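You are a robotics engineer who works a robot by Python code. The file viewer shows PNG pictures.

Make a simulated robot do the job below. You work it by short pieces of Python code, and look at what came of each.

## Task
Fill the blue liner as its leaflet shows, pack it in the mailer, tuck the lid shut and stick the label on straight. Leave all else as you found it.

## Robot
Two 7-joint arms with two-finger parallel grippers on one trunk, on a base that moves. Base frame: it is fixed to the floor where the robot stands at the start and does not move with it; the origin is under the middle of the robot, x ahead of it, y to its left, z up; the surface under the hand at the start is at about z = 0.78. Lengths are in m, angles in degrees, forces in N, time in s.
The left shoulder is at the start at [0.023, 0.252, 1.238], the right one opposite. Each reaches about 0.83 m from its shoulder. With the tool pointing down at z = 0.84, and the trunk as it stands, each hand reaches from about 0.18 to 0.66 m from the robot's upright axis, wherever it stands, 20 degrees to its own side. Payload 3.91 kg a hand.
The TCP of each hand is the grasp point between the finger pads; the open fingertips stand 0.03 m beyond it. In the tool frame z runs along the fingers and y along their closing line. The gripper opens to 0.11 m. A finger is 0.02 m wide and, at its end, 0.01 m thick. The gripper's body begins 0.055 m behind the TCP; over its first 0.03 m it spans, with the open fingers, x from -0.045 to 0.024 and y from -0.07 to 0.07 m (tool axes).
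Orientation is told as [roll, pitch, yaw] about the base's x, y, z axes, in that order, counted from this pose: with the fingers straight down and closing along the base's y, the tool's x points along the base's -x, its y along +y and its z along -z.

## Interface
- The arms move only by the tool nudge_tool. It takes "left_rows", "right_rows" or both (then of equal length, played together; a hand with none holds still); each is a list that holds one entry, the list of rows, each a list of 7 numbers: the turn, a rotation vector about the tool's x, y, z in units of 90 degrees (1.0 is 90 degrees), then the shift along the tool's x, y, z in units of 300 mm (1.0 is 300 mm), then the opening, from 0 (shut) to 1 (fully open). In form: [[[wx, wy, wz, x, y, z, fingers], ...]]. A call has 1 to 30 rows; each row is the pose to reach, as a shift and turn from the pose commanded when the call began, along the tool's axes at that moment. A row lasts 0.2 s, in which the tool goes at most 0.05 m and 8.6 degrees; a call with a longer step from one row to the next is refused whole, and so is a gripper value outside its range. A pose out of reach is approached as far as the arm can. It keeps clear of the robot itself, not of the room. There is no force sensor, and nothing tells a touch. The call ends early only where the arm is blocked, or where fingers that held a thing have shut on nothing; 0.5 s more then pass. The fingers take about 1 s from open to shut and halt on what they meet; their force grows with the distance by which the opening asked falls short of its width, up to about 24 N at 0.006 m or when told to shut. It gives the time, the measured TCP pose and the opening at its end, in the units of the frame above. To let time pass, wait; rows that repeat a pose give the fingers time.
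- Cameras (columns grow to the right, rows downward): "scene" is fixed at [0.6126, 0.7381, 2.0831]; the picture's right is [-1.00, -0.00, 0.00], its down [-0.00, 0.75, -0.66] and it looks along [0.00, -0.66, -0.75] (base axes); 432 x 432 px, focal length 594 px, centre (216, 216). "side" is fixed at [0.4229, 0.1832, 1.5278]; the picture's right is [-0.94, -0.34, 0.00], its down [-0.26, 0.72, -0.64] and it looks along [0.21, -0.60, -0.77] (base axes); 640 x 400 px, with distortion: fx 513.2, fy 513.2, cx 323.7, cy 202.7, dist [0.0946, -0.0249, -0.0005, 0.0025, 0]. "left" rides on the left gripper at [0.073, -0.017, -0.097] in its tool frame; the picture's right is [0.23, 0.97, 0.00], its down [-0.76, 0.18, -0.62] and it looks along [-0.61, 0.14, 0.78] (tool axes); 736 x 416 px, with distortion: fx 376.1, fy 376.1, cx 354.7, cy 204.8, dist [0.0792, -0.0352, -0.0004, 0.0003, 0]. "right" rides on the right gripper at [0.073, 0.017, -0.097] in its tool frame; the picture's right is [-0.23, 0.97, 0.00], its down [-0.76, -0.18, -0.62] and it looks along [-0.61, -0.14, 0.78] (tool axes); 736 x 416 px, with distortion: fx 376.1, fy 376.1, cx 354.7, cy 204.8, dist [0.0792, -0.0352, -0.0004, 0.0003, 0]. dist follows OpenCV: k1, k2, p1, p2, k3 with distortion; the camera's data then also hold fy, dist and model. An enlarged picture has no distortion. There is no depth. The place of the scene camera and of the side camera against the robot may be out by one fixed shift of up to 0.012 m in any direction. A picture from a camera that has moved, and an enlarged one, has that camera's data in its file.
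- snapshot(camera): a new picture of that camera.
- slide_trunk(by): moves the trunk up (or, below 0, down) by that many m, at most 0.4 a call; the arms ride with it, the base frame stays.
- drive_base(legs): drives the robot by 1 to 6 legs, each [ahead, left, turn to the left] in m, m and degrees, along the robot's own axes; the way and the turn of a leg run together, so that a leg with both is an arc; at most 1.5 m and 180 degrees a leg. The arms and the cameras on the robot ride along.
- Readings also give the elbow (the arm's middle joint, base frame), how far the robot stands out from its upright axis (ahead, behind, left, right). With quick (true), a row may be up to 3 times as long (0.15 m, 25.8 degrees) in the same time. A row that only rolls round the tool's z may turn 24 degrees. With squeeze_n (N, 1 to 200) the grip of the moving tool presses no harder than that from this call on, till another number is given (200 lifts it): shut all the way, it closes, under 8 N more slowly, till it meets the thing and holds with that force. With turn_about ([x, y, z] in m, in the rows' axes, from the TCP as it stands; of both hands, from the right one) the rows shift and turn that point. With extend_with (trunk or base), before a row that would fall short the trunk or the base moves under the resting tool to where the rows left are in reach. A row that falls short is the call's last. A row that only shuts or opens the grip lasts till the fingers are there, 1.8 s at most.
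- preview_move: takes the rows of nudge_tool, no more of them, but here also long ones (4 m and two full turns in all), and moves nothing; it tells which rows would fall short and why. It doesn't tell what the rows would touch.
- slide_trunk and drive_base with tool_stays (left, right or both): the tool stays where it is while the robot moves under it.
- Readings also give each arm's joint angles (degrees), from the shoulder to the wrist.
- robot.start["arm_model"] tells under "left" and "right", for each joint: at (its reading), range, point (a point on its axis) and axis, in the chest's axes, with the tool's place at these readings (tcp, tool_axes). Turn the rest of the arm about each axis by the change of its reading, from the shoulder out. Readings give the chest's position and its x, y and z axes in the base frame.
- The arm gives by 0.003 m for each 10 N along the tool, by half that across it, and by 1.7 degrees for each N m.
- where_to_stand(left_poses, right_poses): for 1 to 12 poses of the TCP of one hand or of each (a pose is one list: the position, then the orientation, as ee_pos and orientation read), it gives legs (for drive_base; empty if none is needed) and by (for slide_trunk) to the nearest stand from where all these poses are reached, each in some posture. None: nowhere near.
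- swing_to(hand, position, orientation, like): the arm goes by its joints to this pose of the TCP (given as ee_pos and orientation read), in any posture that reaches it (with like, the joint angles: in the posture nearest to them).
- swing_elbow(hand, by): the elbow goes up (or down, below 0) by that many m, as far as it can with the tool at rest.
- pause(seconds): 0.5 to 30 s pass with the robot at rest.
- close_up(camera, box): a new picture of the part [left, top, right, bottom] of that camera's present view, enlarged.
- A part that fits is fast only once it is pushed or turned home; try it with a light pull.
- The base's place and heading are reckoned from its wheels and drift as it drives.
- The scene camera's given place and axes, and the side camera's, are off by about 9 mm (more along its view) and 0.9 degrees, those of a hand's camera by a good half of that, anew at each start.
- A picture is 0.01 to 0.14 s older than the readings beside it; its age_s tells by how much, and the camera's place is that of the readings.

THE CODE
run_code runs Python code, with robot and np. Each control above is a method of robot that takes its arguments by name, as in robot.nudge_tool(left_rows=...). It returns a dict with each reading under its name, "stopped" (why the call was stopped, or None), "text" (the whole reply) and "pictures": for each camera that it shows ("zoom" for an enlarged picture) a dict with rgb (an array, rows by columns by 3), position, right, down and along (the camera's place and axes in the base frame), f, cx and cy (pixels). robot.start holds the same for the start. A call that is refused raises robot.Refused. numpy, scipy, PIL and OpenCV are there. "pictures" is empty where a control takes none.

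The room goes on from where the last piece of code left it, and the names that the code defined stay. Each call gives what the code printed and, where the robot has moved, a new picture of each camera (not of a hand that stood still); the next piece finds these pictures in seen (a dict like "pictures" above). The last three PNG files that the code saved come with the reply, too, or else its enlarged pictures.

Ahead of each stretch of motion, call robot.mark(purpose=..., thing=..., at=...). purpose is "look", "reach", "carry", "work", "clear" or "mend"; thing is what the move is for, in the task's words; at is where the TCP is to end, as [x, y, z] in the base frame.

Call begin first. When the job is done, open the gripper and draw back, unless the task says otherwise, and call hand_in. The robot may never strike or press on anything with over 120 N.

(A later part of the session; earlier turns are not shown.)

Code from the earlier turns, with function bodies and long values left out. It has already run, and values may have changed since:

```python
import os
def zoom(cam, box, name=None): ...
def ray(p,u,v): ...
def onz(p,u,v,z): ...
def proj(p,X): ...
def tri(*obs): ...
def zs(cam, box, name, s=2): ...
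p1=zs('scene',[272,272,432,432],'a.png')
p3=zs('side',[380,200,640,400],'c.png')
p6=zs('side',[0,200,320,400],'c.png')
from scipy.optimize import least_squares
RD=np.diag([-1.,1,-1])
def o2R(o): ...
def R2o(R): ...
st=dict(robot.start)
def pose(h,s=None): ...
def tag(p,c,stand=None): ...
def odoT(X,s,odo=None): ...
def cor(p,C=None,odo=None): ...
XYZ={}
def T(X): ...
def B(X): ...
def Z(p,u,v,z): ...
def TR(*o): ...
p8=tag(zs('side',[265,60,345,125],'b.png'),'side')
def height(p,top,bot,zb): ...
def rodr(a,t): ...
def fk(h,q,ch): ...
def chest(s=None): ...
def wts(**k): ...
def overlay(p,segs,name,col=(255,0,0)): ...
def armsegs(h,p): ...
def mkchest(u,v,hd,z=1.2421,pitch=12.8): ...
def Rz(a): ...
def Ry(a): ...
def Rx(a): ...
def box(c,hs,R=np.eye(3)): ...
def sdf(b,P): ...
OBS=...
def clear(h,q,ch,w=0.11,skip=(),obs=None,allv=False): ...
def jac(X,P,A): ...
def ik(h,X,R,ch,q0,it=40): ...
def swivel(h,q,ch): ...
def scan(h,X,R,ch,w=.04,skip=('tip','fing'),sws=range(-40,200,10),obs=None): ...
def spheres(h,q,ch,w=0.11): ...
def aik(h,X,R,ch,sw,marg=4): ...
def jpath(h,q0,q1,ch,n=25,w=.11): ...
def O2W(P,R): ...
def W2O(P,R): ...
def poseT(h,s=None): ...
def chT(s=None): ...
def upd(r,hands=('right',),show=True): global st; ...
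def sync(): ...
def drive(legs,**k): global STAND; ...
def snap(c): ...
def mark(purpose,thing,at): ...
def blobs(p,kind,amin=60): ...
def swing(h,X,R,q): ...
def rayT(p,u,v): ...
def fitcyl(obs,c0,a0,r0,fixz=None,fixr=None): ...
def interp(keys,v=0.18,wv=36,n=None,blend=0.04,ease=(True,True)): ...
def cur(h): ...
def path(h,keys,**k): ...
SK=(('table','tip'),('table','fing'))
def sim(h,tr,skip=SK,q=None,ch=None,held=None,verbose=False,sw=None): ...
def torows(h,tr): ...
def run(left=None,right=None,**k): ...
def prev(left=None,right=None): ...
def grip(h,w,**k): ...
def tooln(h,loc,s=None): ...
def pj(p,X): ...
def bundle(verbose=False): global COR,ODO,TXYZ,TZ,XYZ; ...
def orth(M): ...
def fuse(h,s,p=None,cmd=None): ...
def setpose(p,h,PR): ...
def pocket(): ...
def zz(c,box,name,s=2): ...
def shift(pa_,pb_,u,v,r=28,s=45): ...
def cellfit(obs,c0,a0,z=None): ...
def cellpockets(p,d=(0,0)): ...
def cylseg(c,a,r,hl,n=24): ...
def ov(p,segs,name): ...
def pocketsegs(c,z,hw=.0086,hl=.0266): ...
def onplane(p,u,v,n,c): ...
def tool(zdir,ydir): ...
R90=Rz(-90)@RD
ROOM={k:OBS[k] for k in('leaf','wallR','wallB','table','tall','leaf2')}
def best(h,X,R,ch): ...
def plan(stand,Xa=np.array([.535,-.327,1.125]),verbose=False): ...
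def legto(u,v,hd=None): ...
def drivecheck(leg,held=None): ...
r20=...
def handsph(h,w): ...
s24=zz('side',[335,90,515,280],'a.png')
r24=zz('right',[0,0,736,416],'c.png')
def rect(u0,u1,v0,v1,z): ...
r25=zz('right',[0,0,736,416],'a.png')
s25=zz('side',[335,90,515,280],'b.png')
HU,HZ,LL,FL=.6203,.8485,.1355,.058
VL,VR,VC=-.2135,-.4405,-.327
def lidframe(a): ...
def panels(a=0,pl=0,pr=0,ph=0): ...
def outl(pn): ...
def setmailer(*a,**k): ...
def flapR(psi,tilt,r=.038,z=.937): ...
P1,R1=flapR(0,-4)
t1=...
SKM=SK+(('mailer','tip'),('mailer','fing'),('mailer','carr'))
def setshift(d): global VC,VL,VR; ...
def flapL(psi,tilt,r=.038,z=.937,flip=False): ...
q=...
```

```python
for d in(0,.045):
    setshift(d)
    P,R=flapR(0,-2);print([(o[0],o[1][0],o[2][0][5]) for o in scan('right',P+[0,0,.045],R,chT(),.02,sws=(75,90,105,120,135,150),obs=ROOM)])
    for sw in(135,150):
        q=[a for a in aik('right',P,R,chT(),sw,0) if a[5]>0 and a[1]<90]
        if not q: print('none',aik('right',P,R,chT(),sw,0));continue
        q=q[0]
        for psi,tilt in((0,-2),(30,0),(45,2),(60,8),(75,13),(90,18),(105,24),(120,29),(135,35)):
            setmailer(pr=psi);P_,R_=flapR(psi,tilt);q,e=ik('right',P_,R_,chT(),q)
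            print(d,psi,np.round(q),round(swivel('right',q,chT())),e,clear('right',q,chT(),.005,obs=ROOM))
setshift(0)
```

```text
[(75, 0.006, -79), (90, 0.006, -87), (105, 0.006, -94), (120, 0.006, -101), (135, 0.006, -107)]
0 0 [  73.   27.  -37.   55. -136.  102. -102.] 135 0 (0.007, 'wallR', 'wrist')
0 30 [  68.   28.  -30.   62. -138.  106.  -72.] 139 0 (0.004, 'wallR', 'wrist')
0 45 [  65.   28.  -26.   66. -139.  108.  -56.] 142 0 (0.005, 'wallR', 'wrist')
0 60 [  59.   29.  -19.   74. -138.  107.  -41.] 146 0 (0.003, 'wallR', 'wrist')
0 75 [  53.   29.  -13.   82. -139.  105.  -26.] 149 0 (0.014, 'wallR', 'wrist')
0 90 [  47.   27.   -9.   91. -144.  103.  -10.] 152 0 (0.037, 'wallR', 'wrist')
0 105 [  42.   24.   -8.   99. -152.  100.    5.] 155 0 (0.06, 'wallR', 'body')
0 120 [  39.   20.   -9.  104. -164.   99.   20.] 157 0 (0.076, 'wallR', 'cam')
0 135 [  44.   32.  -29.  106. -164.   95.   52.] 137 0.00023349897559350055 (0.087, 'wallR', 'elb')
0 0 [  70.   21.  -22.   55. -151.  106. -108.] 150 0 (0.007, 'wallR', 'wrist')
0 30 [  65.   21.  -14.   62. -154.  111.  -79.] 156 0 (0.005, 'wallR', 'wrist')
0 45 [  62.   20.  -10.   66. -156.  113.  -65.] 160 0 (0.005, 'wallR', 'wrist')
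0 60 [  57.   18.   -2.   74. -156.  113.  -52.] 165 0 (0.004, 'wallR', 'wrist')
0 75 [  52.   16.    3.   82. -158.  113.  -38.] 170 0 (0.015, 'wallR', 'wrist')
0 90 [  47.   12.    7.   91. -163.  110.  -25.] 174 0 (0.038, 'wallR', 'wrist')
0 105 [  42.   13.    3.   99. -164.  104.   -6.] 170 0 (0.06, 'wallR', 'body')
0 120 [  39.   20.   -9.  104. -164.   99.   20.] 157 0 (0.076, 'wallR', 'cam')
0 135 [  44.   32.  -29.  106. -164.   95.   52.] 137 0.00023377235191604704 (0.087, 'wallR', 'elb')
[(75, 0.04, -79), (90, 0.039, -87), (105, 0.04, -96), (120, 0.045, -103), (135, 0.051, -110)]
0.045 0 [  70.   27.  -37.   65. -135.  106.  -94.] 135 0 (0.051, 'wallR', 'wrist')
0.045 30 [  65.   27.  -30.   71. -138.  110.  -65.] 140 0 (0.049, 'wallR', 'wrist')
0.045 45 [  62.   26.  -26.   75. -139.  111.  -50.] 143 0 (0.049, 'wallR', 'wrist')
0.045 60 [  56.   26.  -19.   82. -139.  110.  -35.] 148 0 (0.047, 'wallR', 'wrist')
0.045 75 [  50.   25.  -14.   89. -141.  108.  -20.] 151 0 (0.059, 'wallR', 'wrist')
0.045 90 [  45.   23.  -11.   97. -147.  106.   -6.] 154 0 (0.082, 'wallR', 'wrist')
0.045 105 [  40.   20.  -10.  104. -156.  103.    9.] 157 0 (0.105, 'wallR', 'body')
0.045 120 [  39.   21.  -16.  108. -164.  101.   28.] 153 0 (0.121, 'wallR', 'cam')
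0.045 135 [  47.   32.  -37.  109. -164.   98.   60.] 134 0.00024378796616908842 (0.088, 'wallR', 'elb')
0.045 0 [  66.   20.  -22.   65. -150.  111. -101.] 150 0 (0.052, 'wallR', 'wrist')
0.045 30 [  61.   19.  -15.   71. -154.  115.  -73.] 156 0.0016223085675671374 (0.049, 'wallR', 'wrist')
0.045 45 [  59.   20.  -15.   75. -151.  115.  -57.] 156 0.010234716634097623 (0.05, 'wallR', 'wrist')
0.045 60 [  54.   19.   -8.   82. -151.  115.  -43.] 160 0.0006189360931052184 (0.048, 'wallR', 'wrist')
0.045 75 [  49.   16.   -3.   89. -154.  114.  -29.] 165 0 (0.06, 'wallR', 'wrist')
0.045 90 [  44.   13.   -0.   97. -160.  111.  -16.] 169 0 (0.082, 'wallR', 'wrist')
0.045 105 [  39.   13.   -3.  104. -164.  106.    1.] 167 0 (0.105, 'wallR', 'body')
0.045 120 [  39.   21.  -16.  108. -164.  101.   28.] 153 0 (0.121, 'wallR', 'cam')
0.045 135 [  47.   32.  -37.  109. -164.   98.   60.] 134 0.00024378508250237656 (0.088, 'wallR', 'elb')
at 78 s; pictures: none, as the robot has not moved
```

```python
mark('clear','blue liner',[.539,-.327,.85])
r=grip('right',.039)
tr=path('right',[([.539,-.327,.852],R90,.039,.08),([.545,-.29,.858],R90,.07,.12),([.547,-.232,.858],R90,.08,.12),([.547,-.2150,.858],R90,.08,.025)],blend=.03)
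sim('right',tr,skip=SKM)
mark('work','mailer',[.547,-.175,.858])
r=run(right=tr)
s26=zz('side',[335,90,515,280],'a.png')
c26=zz('scene',[215,130,315,240],'b.png')
print(poseT('right',s26['st'])[0],shift(s25,s26,677,638),shift(s25,s26,930,260))
```

```text
right t 78.3 [ 0.5387 -0.3258  0.8182] [  0.   -0.1 -89.9] w 0.0391 q [92.3, 38.3, -115.8, 86.7, -97.6, 57.6, -59.1] sw 70 (-0.038, 'mailer', 'fing')
  err mm [-0.3  1.4  0. ] deg [-0.1  -0.    0.11]
right rows 11 min (0.013, 'tuck', 'wrist') at 6 sw [70, 71, 71, 72, 73, 73, 74, 74, 74, 74, 74] 74 q [  96.   29. -114.   96. -100.   63.  -41.] err 0
right t 80.9 [ 0.5462 -0.2155  0.8583] [  0.2  -0.1 -89.9] w 0.0804 q [96.5, 29.6, -114.7, 97.2, -100.4, 63.2, -40.2] sw 74 (-0.021, 'mailer', 'tip')
  err mm [-0.8 -0.5  0.3] deg [-0.1  -0.2   0.11]
[ 0.5466 -0.2154  0.8581] [-3.41  4.1   0.94] [-1.42  2.5   0.87]
at 81 s; pictures: scene, right, side, a.png, b.png
```

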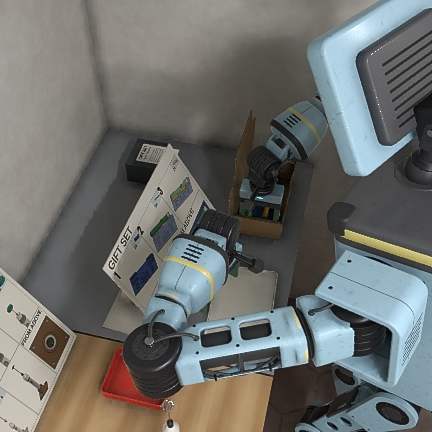

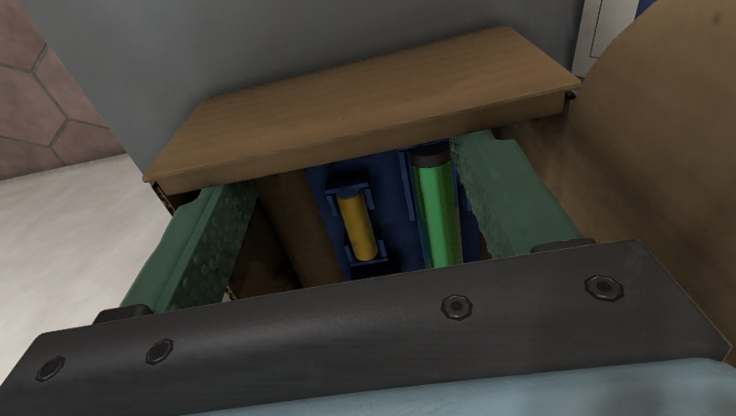

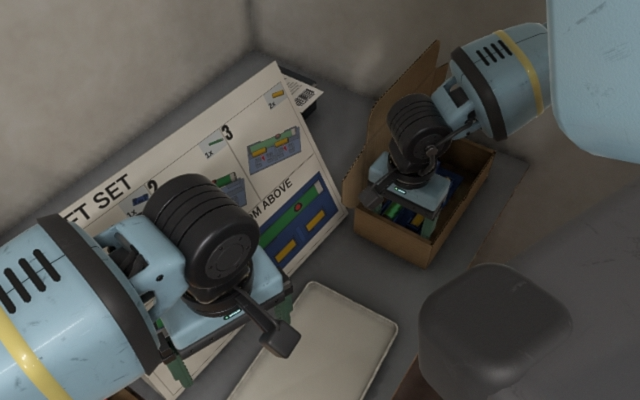

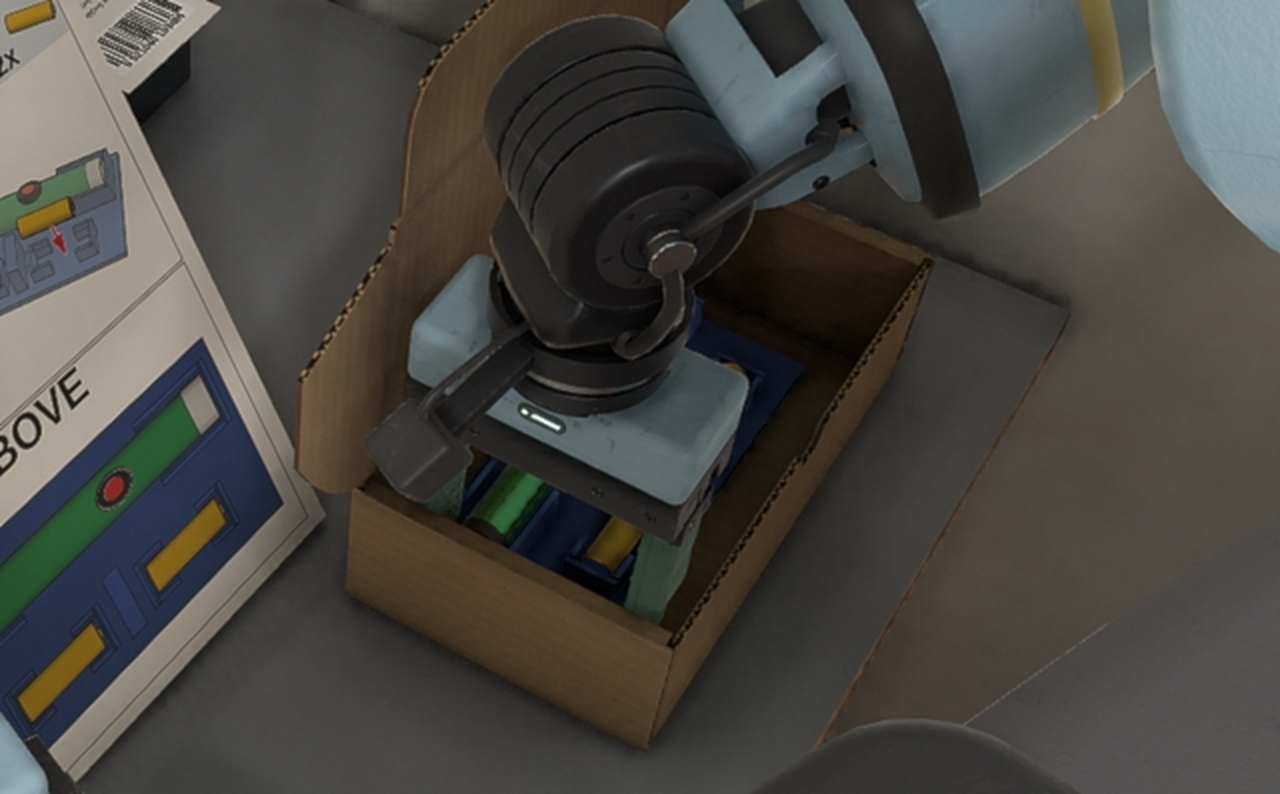

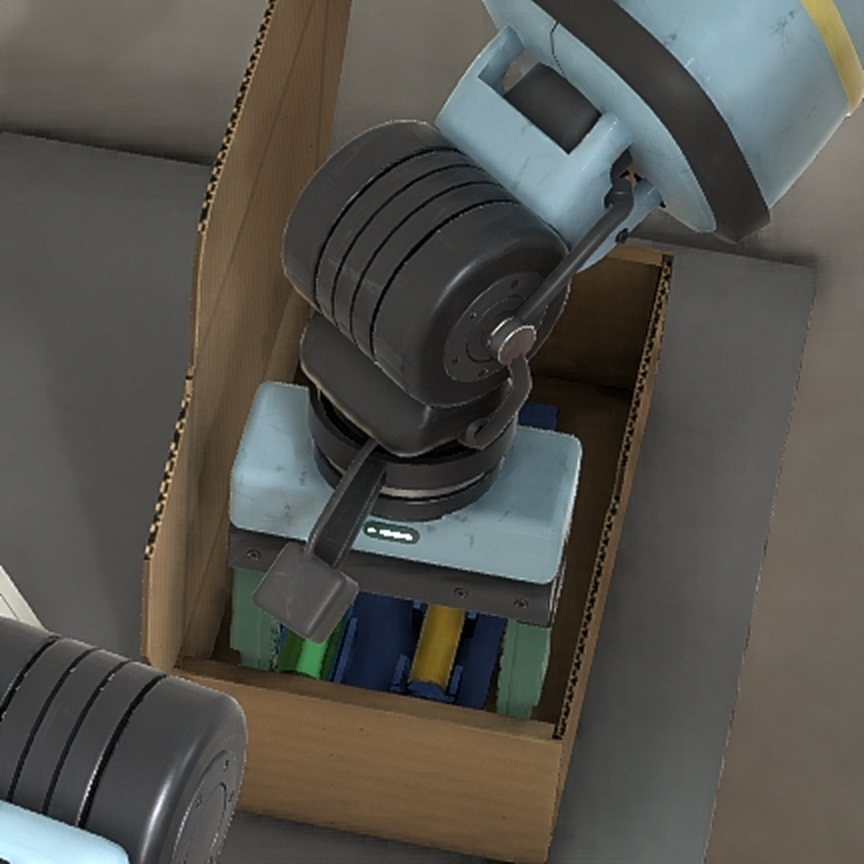

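```python
setshift(.043)
P1,R1=flapR(0,-2)
t0=path('right',[([.547,-.175,.858],R90,.08,.05)],blend=.03)
r=run(right=t0)
t1=path('right',[([.545,-.185,.875],R90,.08,.1),([.535,-.25,.94],R90,.06),([.54,-.40,1.005],R1,.03),(P1+[-.012,0.0,.05],R1,.026,.12),(P1+[0,0.0,.042],R1,.026,.06)],v=.17,blend=.05)
q=sim('right',t1,skip=SKM,verbose=True)
s27=zz('side',[300,40,520,310],'a.png')
c27=zz('scene',[200,110,330,255],'b.png')
for p,n in((s27,'a.png'),(c27,'b.png')): ov(p,outl(panels())+[rect(.481,.6215,VC-.1265,VC+.1265,.8485)],n)
```

```text
right t 82.5 [ 0.5459 -0.1746  0.8578] [  0.2  -0.1 -89.9] w 0.0804 q [96.0, 24.6, -114.8, 97.6, -101.0, 63.7, -34.7] sw 75 (-0.021, 'mailer', 'tip')
  err mm [-1.1  0.4 -0.2] deg [-0.1  -0.2   0.11]
[ 0.5468 -0.1758  0.8593] [  96.   25. -115.   97. -100.   64.  -35.] 75 (0.012, 'tuck', 'wrist') 0
[ 0.5455 -0.1827  0.87  ] [  97.   26. -114.   99. -100.   65.  -36.] 75 (0.015, 'fL', 'body') 0
[ 0.5425 -0.2012  0.8911] [ 100.   29. -114.  101.  -98.   66.  -38.] 74 (0.018, 'lid', 'body') 0
[ 0.539  -0.2239  0.9139] [ 103.   33. -113.  103.  -96.   67.  -41.] 74 (0.022, 'lid', 'body') 0
[ 0.5361 -0.2478  0.9354] [ 105.   37. -113.  104.  -94.   69.  -44.] 74 (0.025, 'tuck', 'body') 0
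[ 0.5359 -0.2757  0.9511] [ 107.   40. -112.  104.  -92.   70.  -49.] 74 (0.025, 'tuck', 'body') 0
[ 0.5369 -0.3055  0.9641] [ 108.   43. -112.  102.  -90.   72.  -53.] 74 (0.024, 'tuck', 'body') 0
[ 0.5379 -0.337   0.9777] [ 110.   46. -112.  100.  -89.   73.  -59.] 75 (0.018, 'wallR', 'elb') 0
[ 0.5389 -0.3668  0.9906] [ 111.   48. -112.   97.  -88.   75.  -64.] 75 (0.013, 'wallR', 'elb') 0
[ 0.5428 -0.3937  1.0021] [ 112.   49. -111.   93.  -86.   76.  -69.] 75 (0.011, 'wallR', 'elb') 0
[ 0.5581 -0.409   1.0081] [ 112.   47. -111.   88.  -85.   77.  -72.] 75 (0.015, 'wallR', 'elb') 0
[ 0.5783 -0.4193  1.0117] [ 111.   44. -110.   81.  -84.   77.  -76.] 75 (0.019, 'tuck', 'fing') 0
[ 0.5981 -0.4291  1.0148] [ 111.   41. -110.   74.  -82.   78.  -80.] 75 (0.016, 'fR', 'tip') 0
[ 0.6133 -0.4342  1.0132] [ 109.   38. -109.   69.  -81.   78.  -83.] 75 (0.017, 'fR', 'tip') 0
[ 0.6195 -0.4345  1.0095] [ 109.   37. -109.   66.  -81.   78.  -84.] 74 (0.017, 'fR', 'tip') 0
[ 0.6203 -0.4345  1.009 ] [ 109.   37. -109.   66.  -81.   78.  -84.] 74 (0.018, 'fR', 'tip') 0
right rows 16 min (0.011, 'wallR', 'elb') at 9 sw [75, 74, 74, 74, 75, 75, 75, 74] 74 q [ 109.   37. -109.   66.  -81.   78.  -84.] err 0
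at 82 s; pictures: scene, right, side, a.png, b.png
```

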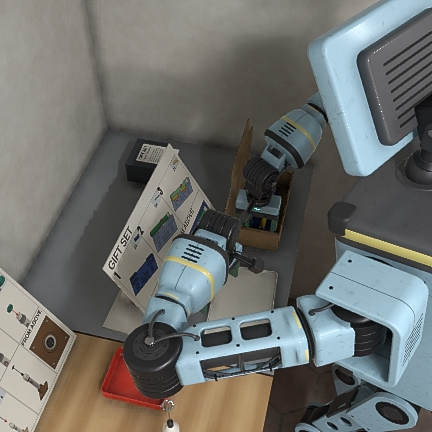

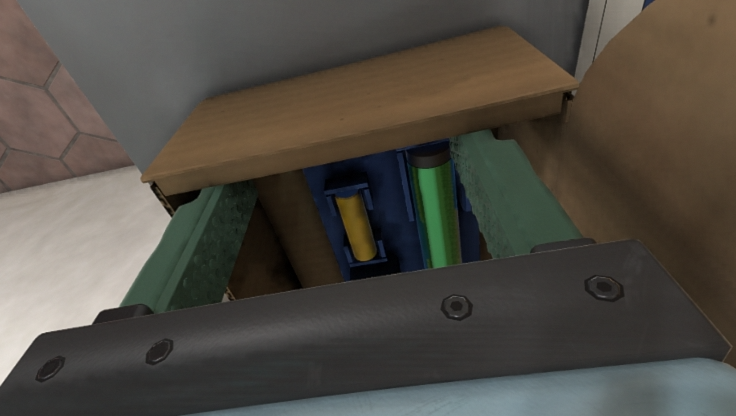

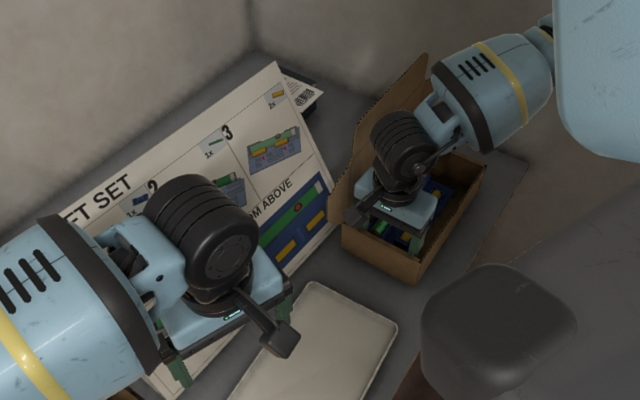

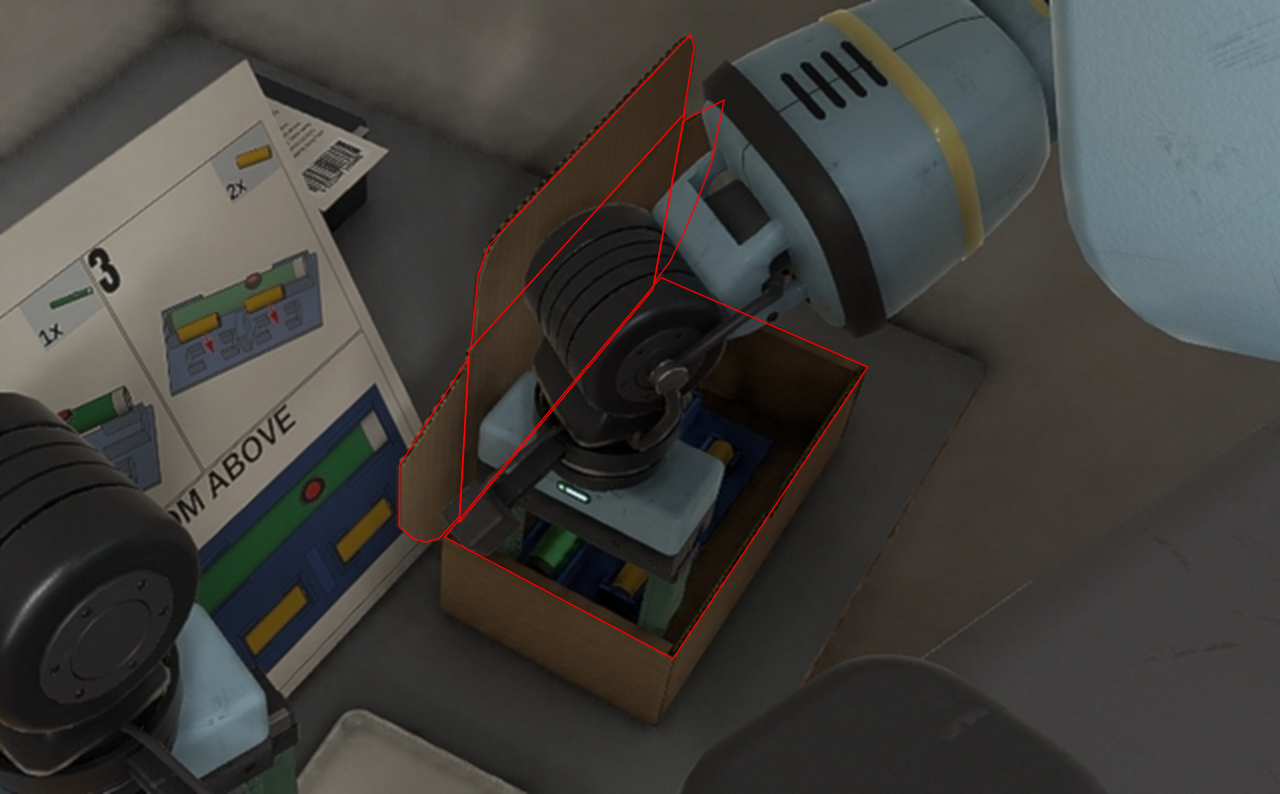

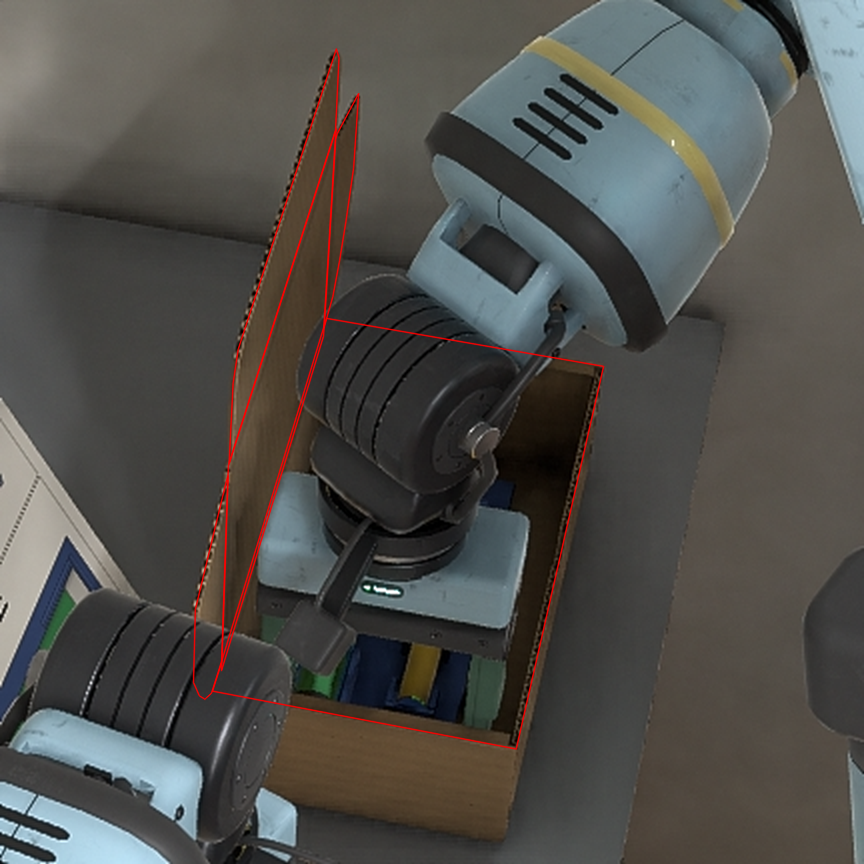

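```python
TILT=lambda p: float(np.interp(p,[0,30,45,60,75,90,105,120,135],[-2,0,2,6,10,15,21,27,34]))
def foldR(p0,p1,w=.005,step=7.5):
    n=int(np.ceil(abs(p1-p0)/step))+1;s=np.r_[.35,np.ones(n-2),.35].cumsum();s/=s[-1]
    return [(*flapR(p,TILT(p)),w) for p in p0+(p1-p0)*s]
P,R,_=cur('right');qn=np.array(st['right_joint angles'])
OB=dict(OBS);OBS.clear();OBS.update(ROOM)
for sw in(50,55,105,110,115,120):
    c=aik('right',P,R,chT(),sw,0)
    if not c: continue
    q=min(c,key=lambda a:np.abs(a-qn).sum());print(sw,np.round(q),'dz',fk('right',q,chT())[2][3][2]-fk('right',qn,chT())[2][3][2])
    q=sim('right',t1,q=q);q=sim('right',[(P1,R1,.02)]+foldR(0,130),q=q)
OBS.update(OB)
```

```text
50 [ 111.   14. -137.   97.  -85.   45.  -34.] dz 0.07622500933657128
right rows 16 min (0.03, 'wallR', 'elb') at 9 sw [50, 50, 51, 53, 54, 55, 55, 54] 54 q [ 119.   31. -132.   66.  -64.   67.  -87.] err 0
right rows 20 min (0.031, 'wallR', 'elb') at 14 sw [53, 52, 51, 51, 50, 49, 47, 48, 48, 49] 49 q [ 126.   34. -143.  108. -123.   50.  109.] err 0
55 [ 109.   17. -133.   97.  -89.   48.  -34.] dz 0.06233718184326098
right rows 16 min (0.024, 'wallR', 'elb') at 9 sw [55, 55, 56, 57, 59, 59, 59, 58] 58 q [ 118.   33. -128.   66.  -67.   69.  -86.] err 0
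right rows 20 min (0.028, 'wallR', 'elb') at 11 sw [57, 56, 55, 55, 54, 53, 51, 48, 48, 49] 49 q [ 126.   34. -143.  108. -123.   50.  109.] err 0
105 [  72.   28.  -83.   97. -118.   86.  -43.] dz -0.10469003086391249
right rows 16 min (0.011, 'wallR', 'elb') at 9 sw [105, 104, 102, 101, 100, 101, 102, 102] 102 q [  90.   37.  -74.   66. -104.   94.  -84.] err 0
right rows 20 min (0.01, 'wallR', 'elb') at 14 sw [101, 102, 102, 103, 104, 104, 104, 104, 105, 106] 107 q [  68.   47.  -66.  108. -143.   86.   74.] err 0
110 [  68.   27.  -78.   97. -121.   89.  -45.] dz -0.12138518292330613
right rows 16 min (0.014, 'wallR', 'elb') at 9 sw [110, 109, 107, 105, 104, 105, 107, 107] 107 q [  87.   36.  -68.   66. -108.   96.  -85.] err 0
right rows 20 min (0.017, 'wallR', 'elb') at 13 sw [106, 107, 107, 108, 109, 110, 110, 110, 111, 113] 113 q [  62.   44.  -58.  108. -146.   89.   70.] err 0
115 [  64.   26.  -72.   97. -124.   93.  -47.] dz -0.1375579960722062
right rows 16 min (0.017, 'wallR', 'elb') at 9 sw [115, 114, 112, 110, 109, 110, 111, 112] 112 q [  85.   35.  -63.   66. -112.   99.  -86.] err 0
right rows 20 min (0.026, 'wallR', 'elb') at 12 sw [111, 111, 112, 114, 115, 116, 116, 116, 117, 119] 120 q [  57.   41.  -49.  108. -150.   92.   65.] err 0
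120 [  60.   25.  -67.   97. -127.   96.  -49.] dz -0.15308535773729304
right rows 16 min (0.022, 'wallR', 'elb') at 9 sw [120, 119, 117, 115, 113, 114, 116, 116] 116 q [  82.   34.  -57.   66. -116.  101.  -87.] err 0
right rows 20 min (0.037, 'wallR', 'elb') at 11 sw [115, 116, 117, 119, 121, 122, 123, 123, 124, 127] 127 q [  51.   37.  -41.  108. -154.   95.   59.] err 0
at 82 s; pictures: none, as the robot has not moved
```

```python
setmailer()
mark('reach','lid',P1)
r=upd(robot.swing_elbow(hand='right',by=-0.158))
t1=path('right',[([.543,-.185,.875],R90,.08,.1),([.537,-.25,.94],R90,.06),([.543,-.40,1.005],R1,.03),(P1+[-.012,0.0,.048],R1,.026,.12),(P1+[0,0.0,.040],R1,.026,.06)],v=.17,blend=.05)
q=sim('right',t1,skip=SKM);prev(right=t1)
r=run(right=t1)
s28=zz('side',[330,0,510,200],'a.png')
r28=zz('right',[0,0,736,416],'b.png')
for p,n in((s28,'a.png'),(r28,'b.png')): ov(p,outl({'fR':panels()['fR']}),n)
```

```text
right t 84.4 [ 0.5461 -0.1744  0.8579] [  0.1   0.  -89.9] w 0.0804 q [59.1, 24.7, -65.5, 97.6, -128.5, 96.8, -49.9] sw 122 (-0.021, 'mailer', 'tip')
right rows 16 min (0.014, 'fL', 'body') at 0 sw [122, 121, 119, 117, 115, 116, 117, 118] 118 q [  81.   34.  -56.   66. -118.  102.  -87.] err 0
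every row is in reach
right t 88.3 [ 0.6199 -0.4346  1.0066] [  0.2  -2.  -90.2] w 0.0261 q [83.2, 35.0, -60.1, 66.7, -114.3, 99.8, -86.1] sw 114 (0.015, 'fR', 'tip')
  err mm [-0.4 -0.1 -0.4] deg [-0.   -0.2  -0.18]
at 89 s; pictures: scene, right, side, a.png, b.png
```

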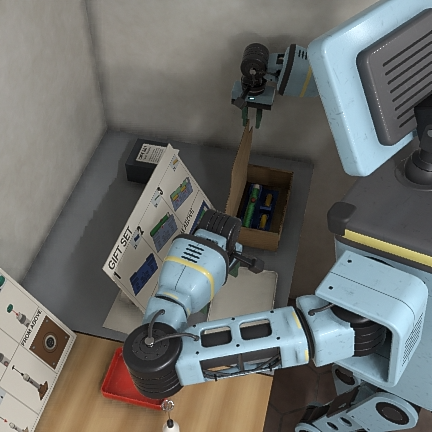

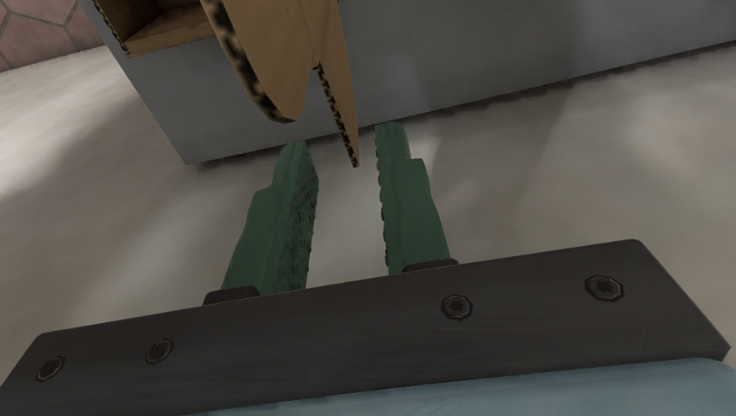

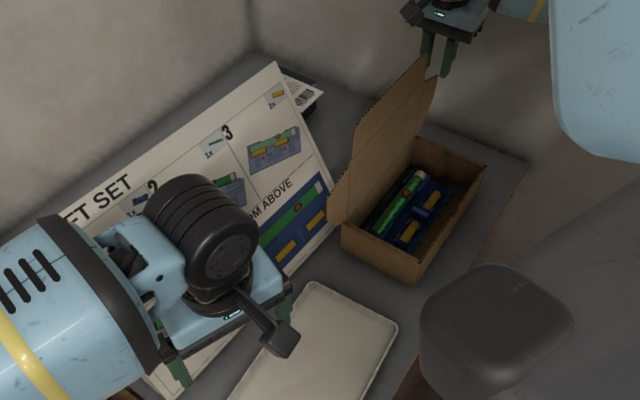

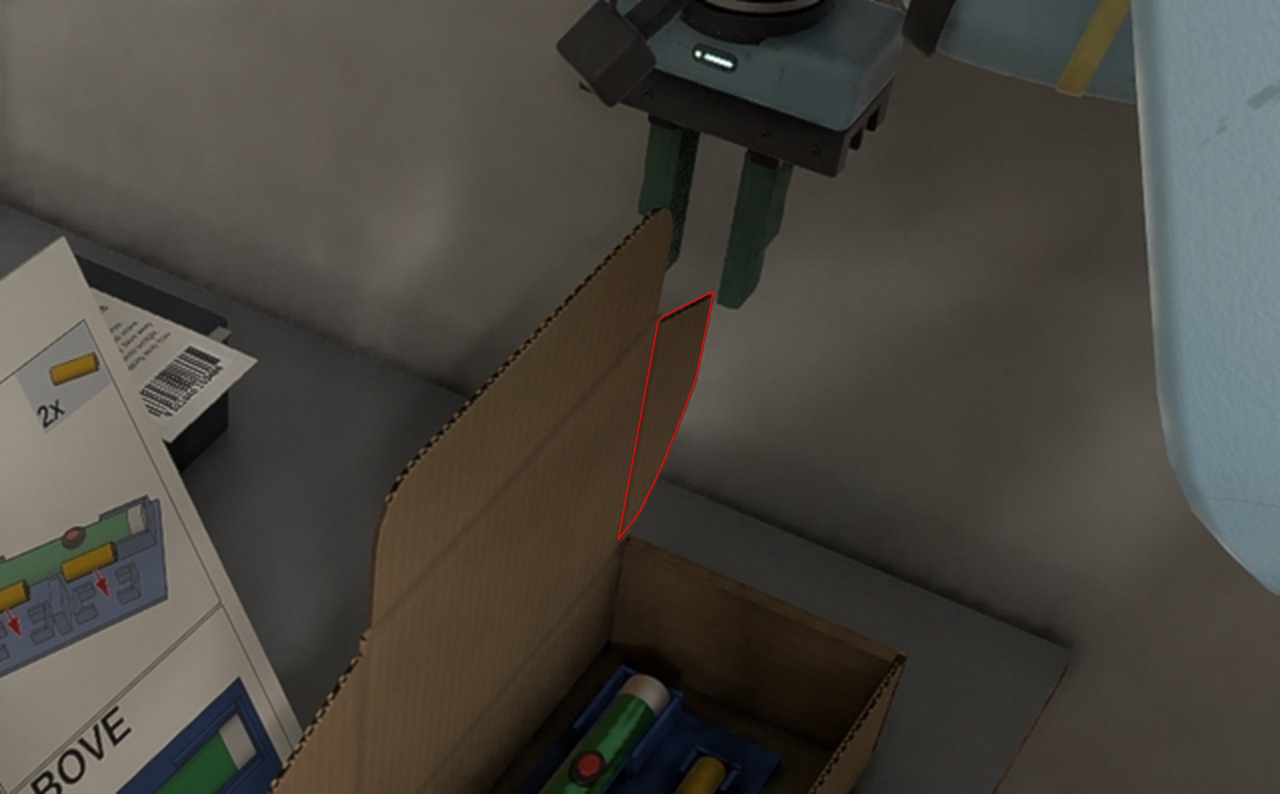

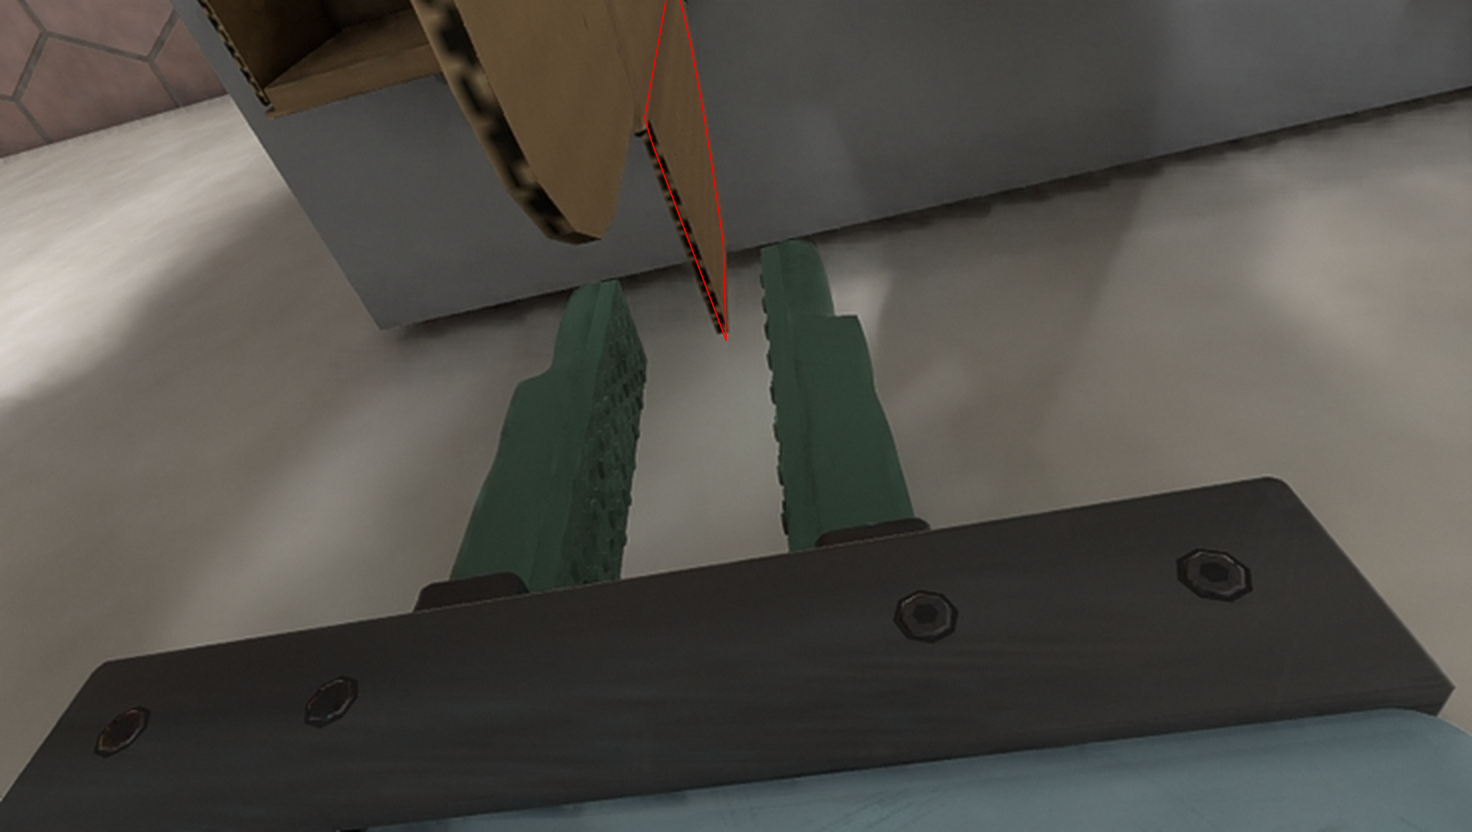

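```python
ta=path('right',[(P1,R1,.012,.07)])+[(P1,R1,.005)]
tf=foldR(0,122)
OB=dict(OBS);OBS.clear();OBS.update(ROOM);sim('right',ta+tf);OBS.update(OB)
r=run(right=ta)
mark('work','lid',tf[-1][0])
r=run(right=foldR(0,62))
def look(ang,boxes=True,hand='right',sb=[300,0,520,300],cb=[200,90,330,255]):
    global SS,CC,RR
    SS=zz('side',sb,'a.png');CC=zz('scene',cb,'b.png');RR=zz(hand,[0,0,736,416],'c.png');redraw(ang)
def redraw(ang):
    for p,n in((SS,'a.png'),(CC,'b.png'),(RR,'c.png')): ov(p,outl(panels(*ang))+[rect(.481,.6215,VC-.1265,VC+.1265,.8485)],n)
look((0,0,62,0))
```

```text
right rows 24 min (0.03, 'wallR', 'elb') at 17 sw [114, 113, 113, 115, 117, 119, 119, 121] 122 q [  55.   42.  -44.  108. -144.   91.   53.] err 0
right t 91.0 [ 0.6191 -0.4344  0.9665] [  0.2  -2.  -90.2] w 0.0052 q [80.1, 34.5, -61.2, 65.1, -115.4, 95.4, -86.8] sw 113 (-0.0, 'fR', 'fing')
  err mm [-1.2  0.  -0.5] deg [-0.   -0.2  -0.18]
right t 94.1 [ 0.5841 -0.4176  0.9667] [   0.1    6.5 -151.8] w 0.0062 q [68.8, 41.2, -48.7, 81.3, -115.5, 95.8, -21.4] sw 119 (0.02, 'fR', 'tip')
  err mm [ 0.4 -0.7 -0.1] deg [-0.1  -0.02  0.2 ]
at 94 s; pictures: scene, right, side, a.png, b.png, c.png
```

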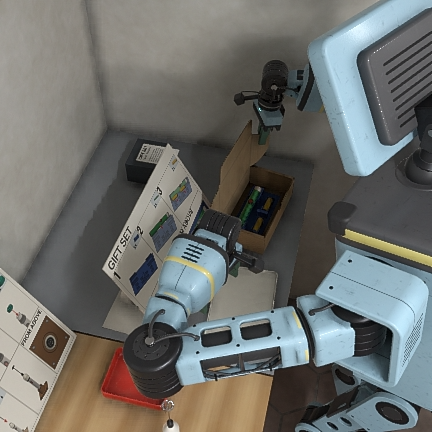

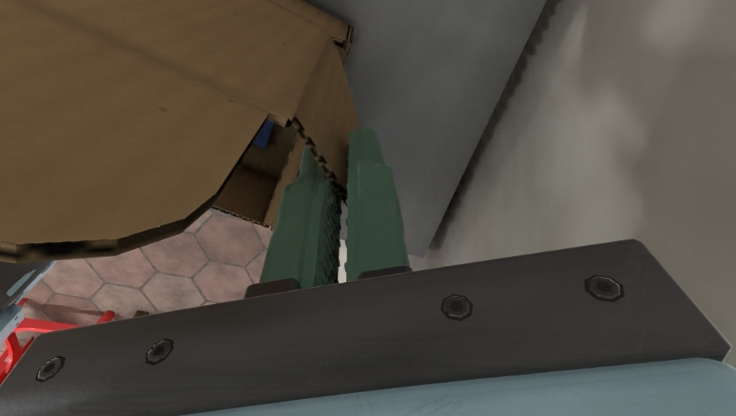

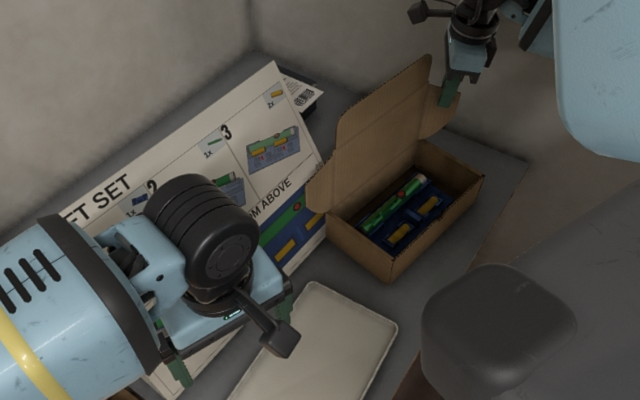

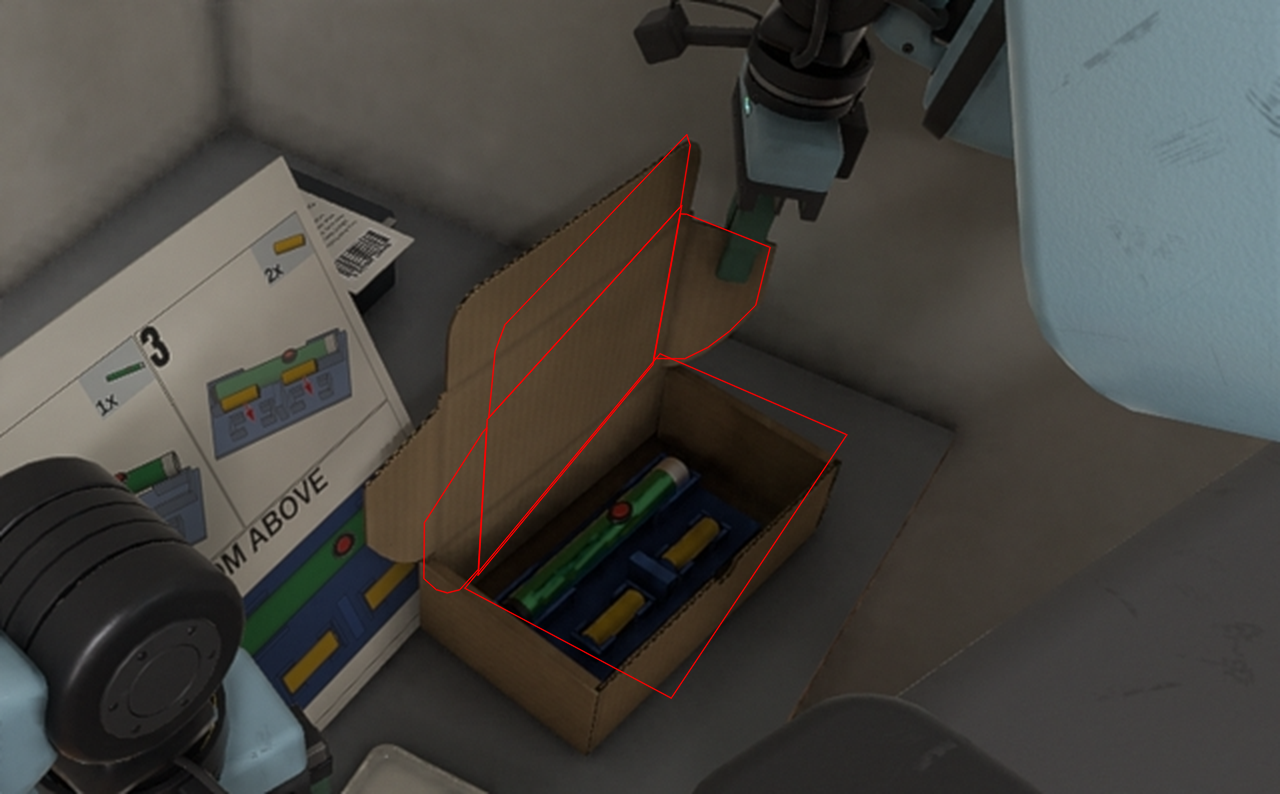

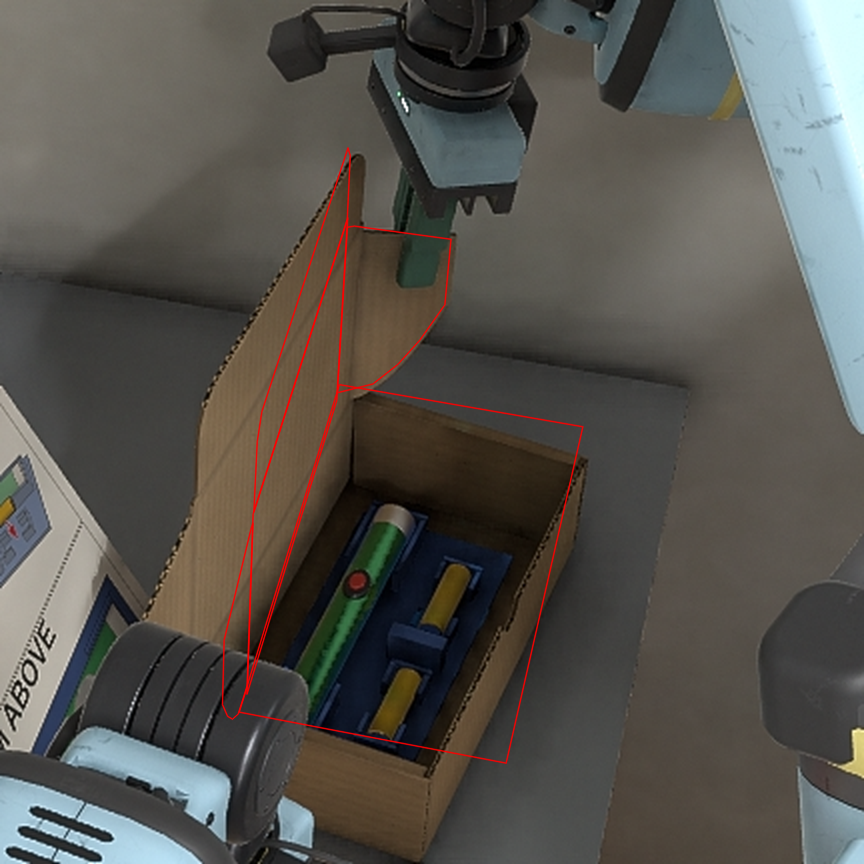

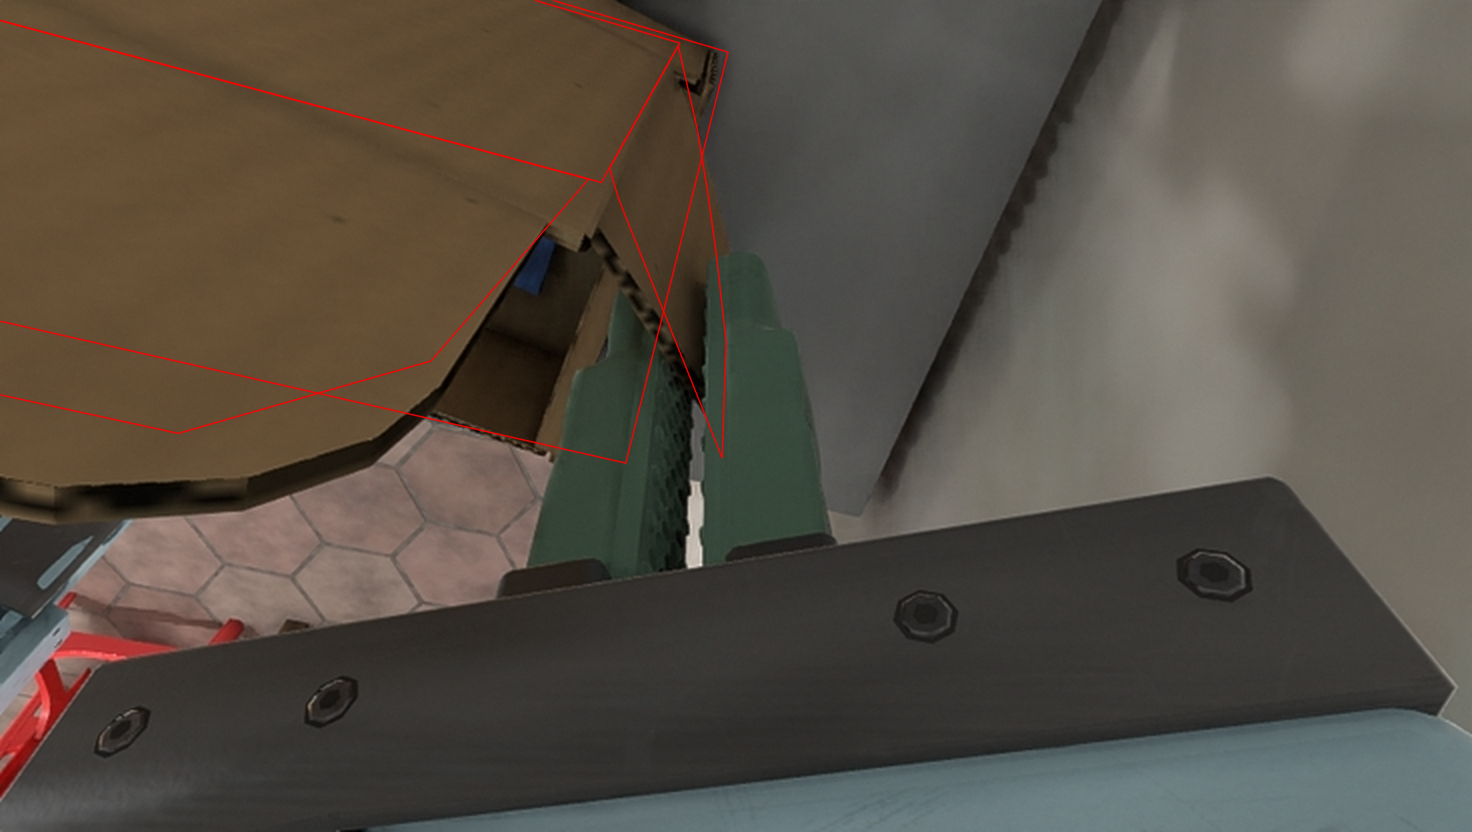

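```python
MB=np.array([.5513,-.284,0.])
def bframe(mb=None):
    mb=MB if mb is None else mb;return np.array([mb[0],mb[1],0]),Rz(mb[2])
def bp(X,mb=None):
    O,R=bframe(mb);return np.array(X,float)@R.T+O
def panels(a=0,pl=0,pr=0,ph=0,mb=None):
    O,R=bp([.069,0,HZ],mb),bframe(mb)[1]@Ry(-a);o={}
    o['lid']=(O,R,np.array([[-.1135,0],[.1135,0],[.1135,LL],[-.1135,LL]]))
    o['tuck']=(O+R@[0,0,LL],R@Ry(-ph),np.array([[-.112,0],[.112,0],[.1095,.046],[.101,FL],[-.101,FL],[-.1095,.046]]))
    f=np.array([[0,.006],[.021,.008],[.035,.02],[.047,.036],[.06,.06],[.06,.108],[.004,.129],[0,.129]])
    o['fL']=(O+R@[0,.1135,0],R@Rz(pl),f);o['fR']=(O+R@[0,-.1135,0],R@Rz(-pr),f*[-1,1])
    return o
def feats(ang,mb=None):
    pn=panels(*ang,mb=mb);g=lambda n,y,z:pn[n][0]+pn[n][1]@[0,y,z]
    F={a+b+c:bp([x*.0702,y*.1265,z],mb) for a,x in(('F',-1),('B',1)) for b,y in(('L',1),('R',-1)) for c,z in(('t',.8485),('b',.7805))}
    F.update(fLt=g('fL',.06,.108),fLb=g('fL',.06,.06),fRt=g('fR',-.06,.108),fRb=g('fR',-.06,.06),crL=g('lid',.1135,LL),crR=g('lid',-.1135,LL),tL=g('tuck',.101,FL),tR=g('tuck',-.101,FL),notch=bp([-.069,0,.836],mb))
    return F
ANG=np.zeros(4)
def fitm(obs,free='uvyalrp',a0=None):
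    global MB,ANG
    x0=np.r_[MB,ANG if a0 is None else a0].astype(float);idx=['uvyalrp'.index(c) for c in free];rs=[(n,*rayT(p,u,v)) for n,p,u,v in obs]
    def f(x):
        y=x0.copy();y[idx]=x;F=feats(y[3:],y[:3]);r=[]
        for n,o,d in rs:
            if '-' in n:
                a,b=[F[k] for k in n.split('-')];c=np.cross(d,b-a);r.append(np.r_[(a-o)@c/np.linalg.norm(c),0,0])
            else: r.append(np.cross(F[n]-o,d))
        return np.concatenate(r)*1000
    s=least_squares(f,x0[idx],x_scale=np.array([.001,.001,1,1,1,1,1])[idx],loss='soft_l1');x0[idx]=s.x;MB,ANG=x0[:3],x0[3:]
    print('MB',MB,'a,pl,pr,ph',np.round(ANG,1),np.round(np.linalg.norm(s.fun.reshape(-1,3),axis=1),1))
    setmailer(*ANG);OBS['mailer']=box([MB[0],MB[1],.814],[.071,.127,.0345],Rz(MB[2]))
def redraw(ang=None):
    ang=ANG if ang is None else ang
    for p,n in((SS,'a.png'),(CC,'b.png'),(RR,'c.png')): ov(p,outl(panels(*ang))+[bp(rect(-.0702,.0702,-.1265,.1265,.8485))],n)
fitm([('FLt',SS,597,689),('FRt',SS,840,461),('FLb',SS,586,755),('BLb',SS,419,626),('FLt',CC,429,779),('FRt',CC,587,459),('fLt',SS,366,485),('crL',SS,444,393),('fRt',SS,775,244),('fRt',CC,456,235),('crR',RR,583,240),('FRt',RR,552,461),('tL',SS,464,299),('tL',CC,208,396),('tL-tR',RR,100,497)],a0=[0,0,45,0])
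redraw()
s21=zz('side',[0,200,320,400],'d.png');s21b=zz('side',[265,60,345,125],'d.png');os.remove('d.png');print('leaflet',shift(p6,s21,99,153),shift(p8,s21b,336,262))
print(feats(ANG)['BLb'],T(XYZ['leafBR']))
redraw()
```

```text
MB [ 0.5653 -0.2733 -9.6915] a,pl,pr,ph [ 0.6  0.6 44.3  0.9] [2.1 0.8 0.6 1.1 0.5 0.7 0.9 1.5 1.6 1.4 0.1 1.5 2.  1.4 0.4]
leaflet [-45.      7.      0.577] [-16.13  -5.37   0.99]
[ 0.6558 -0.1604  0.7805] [ 0.6492 -0.2225  0.786 ]
at 94 s; pictures: a.png, b.png, c.png
```

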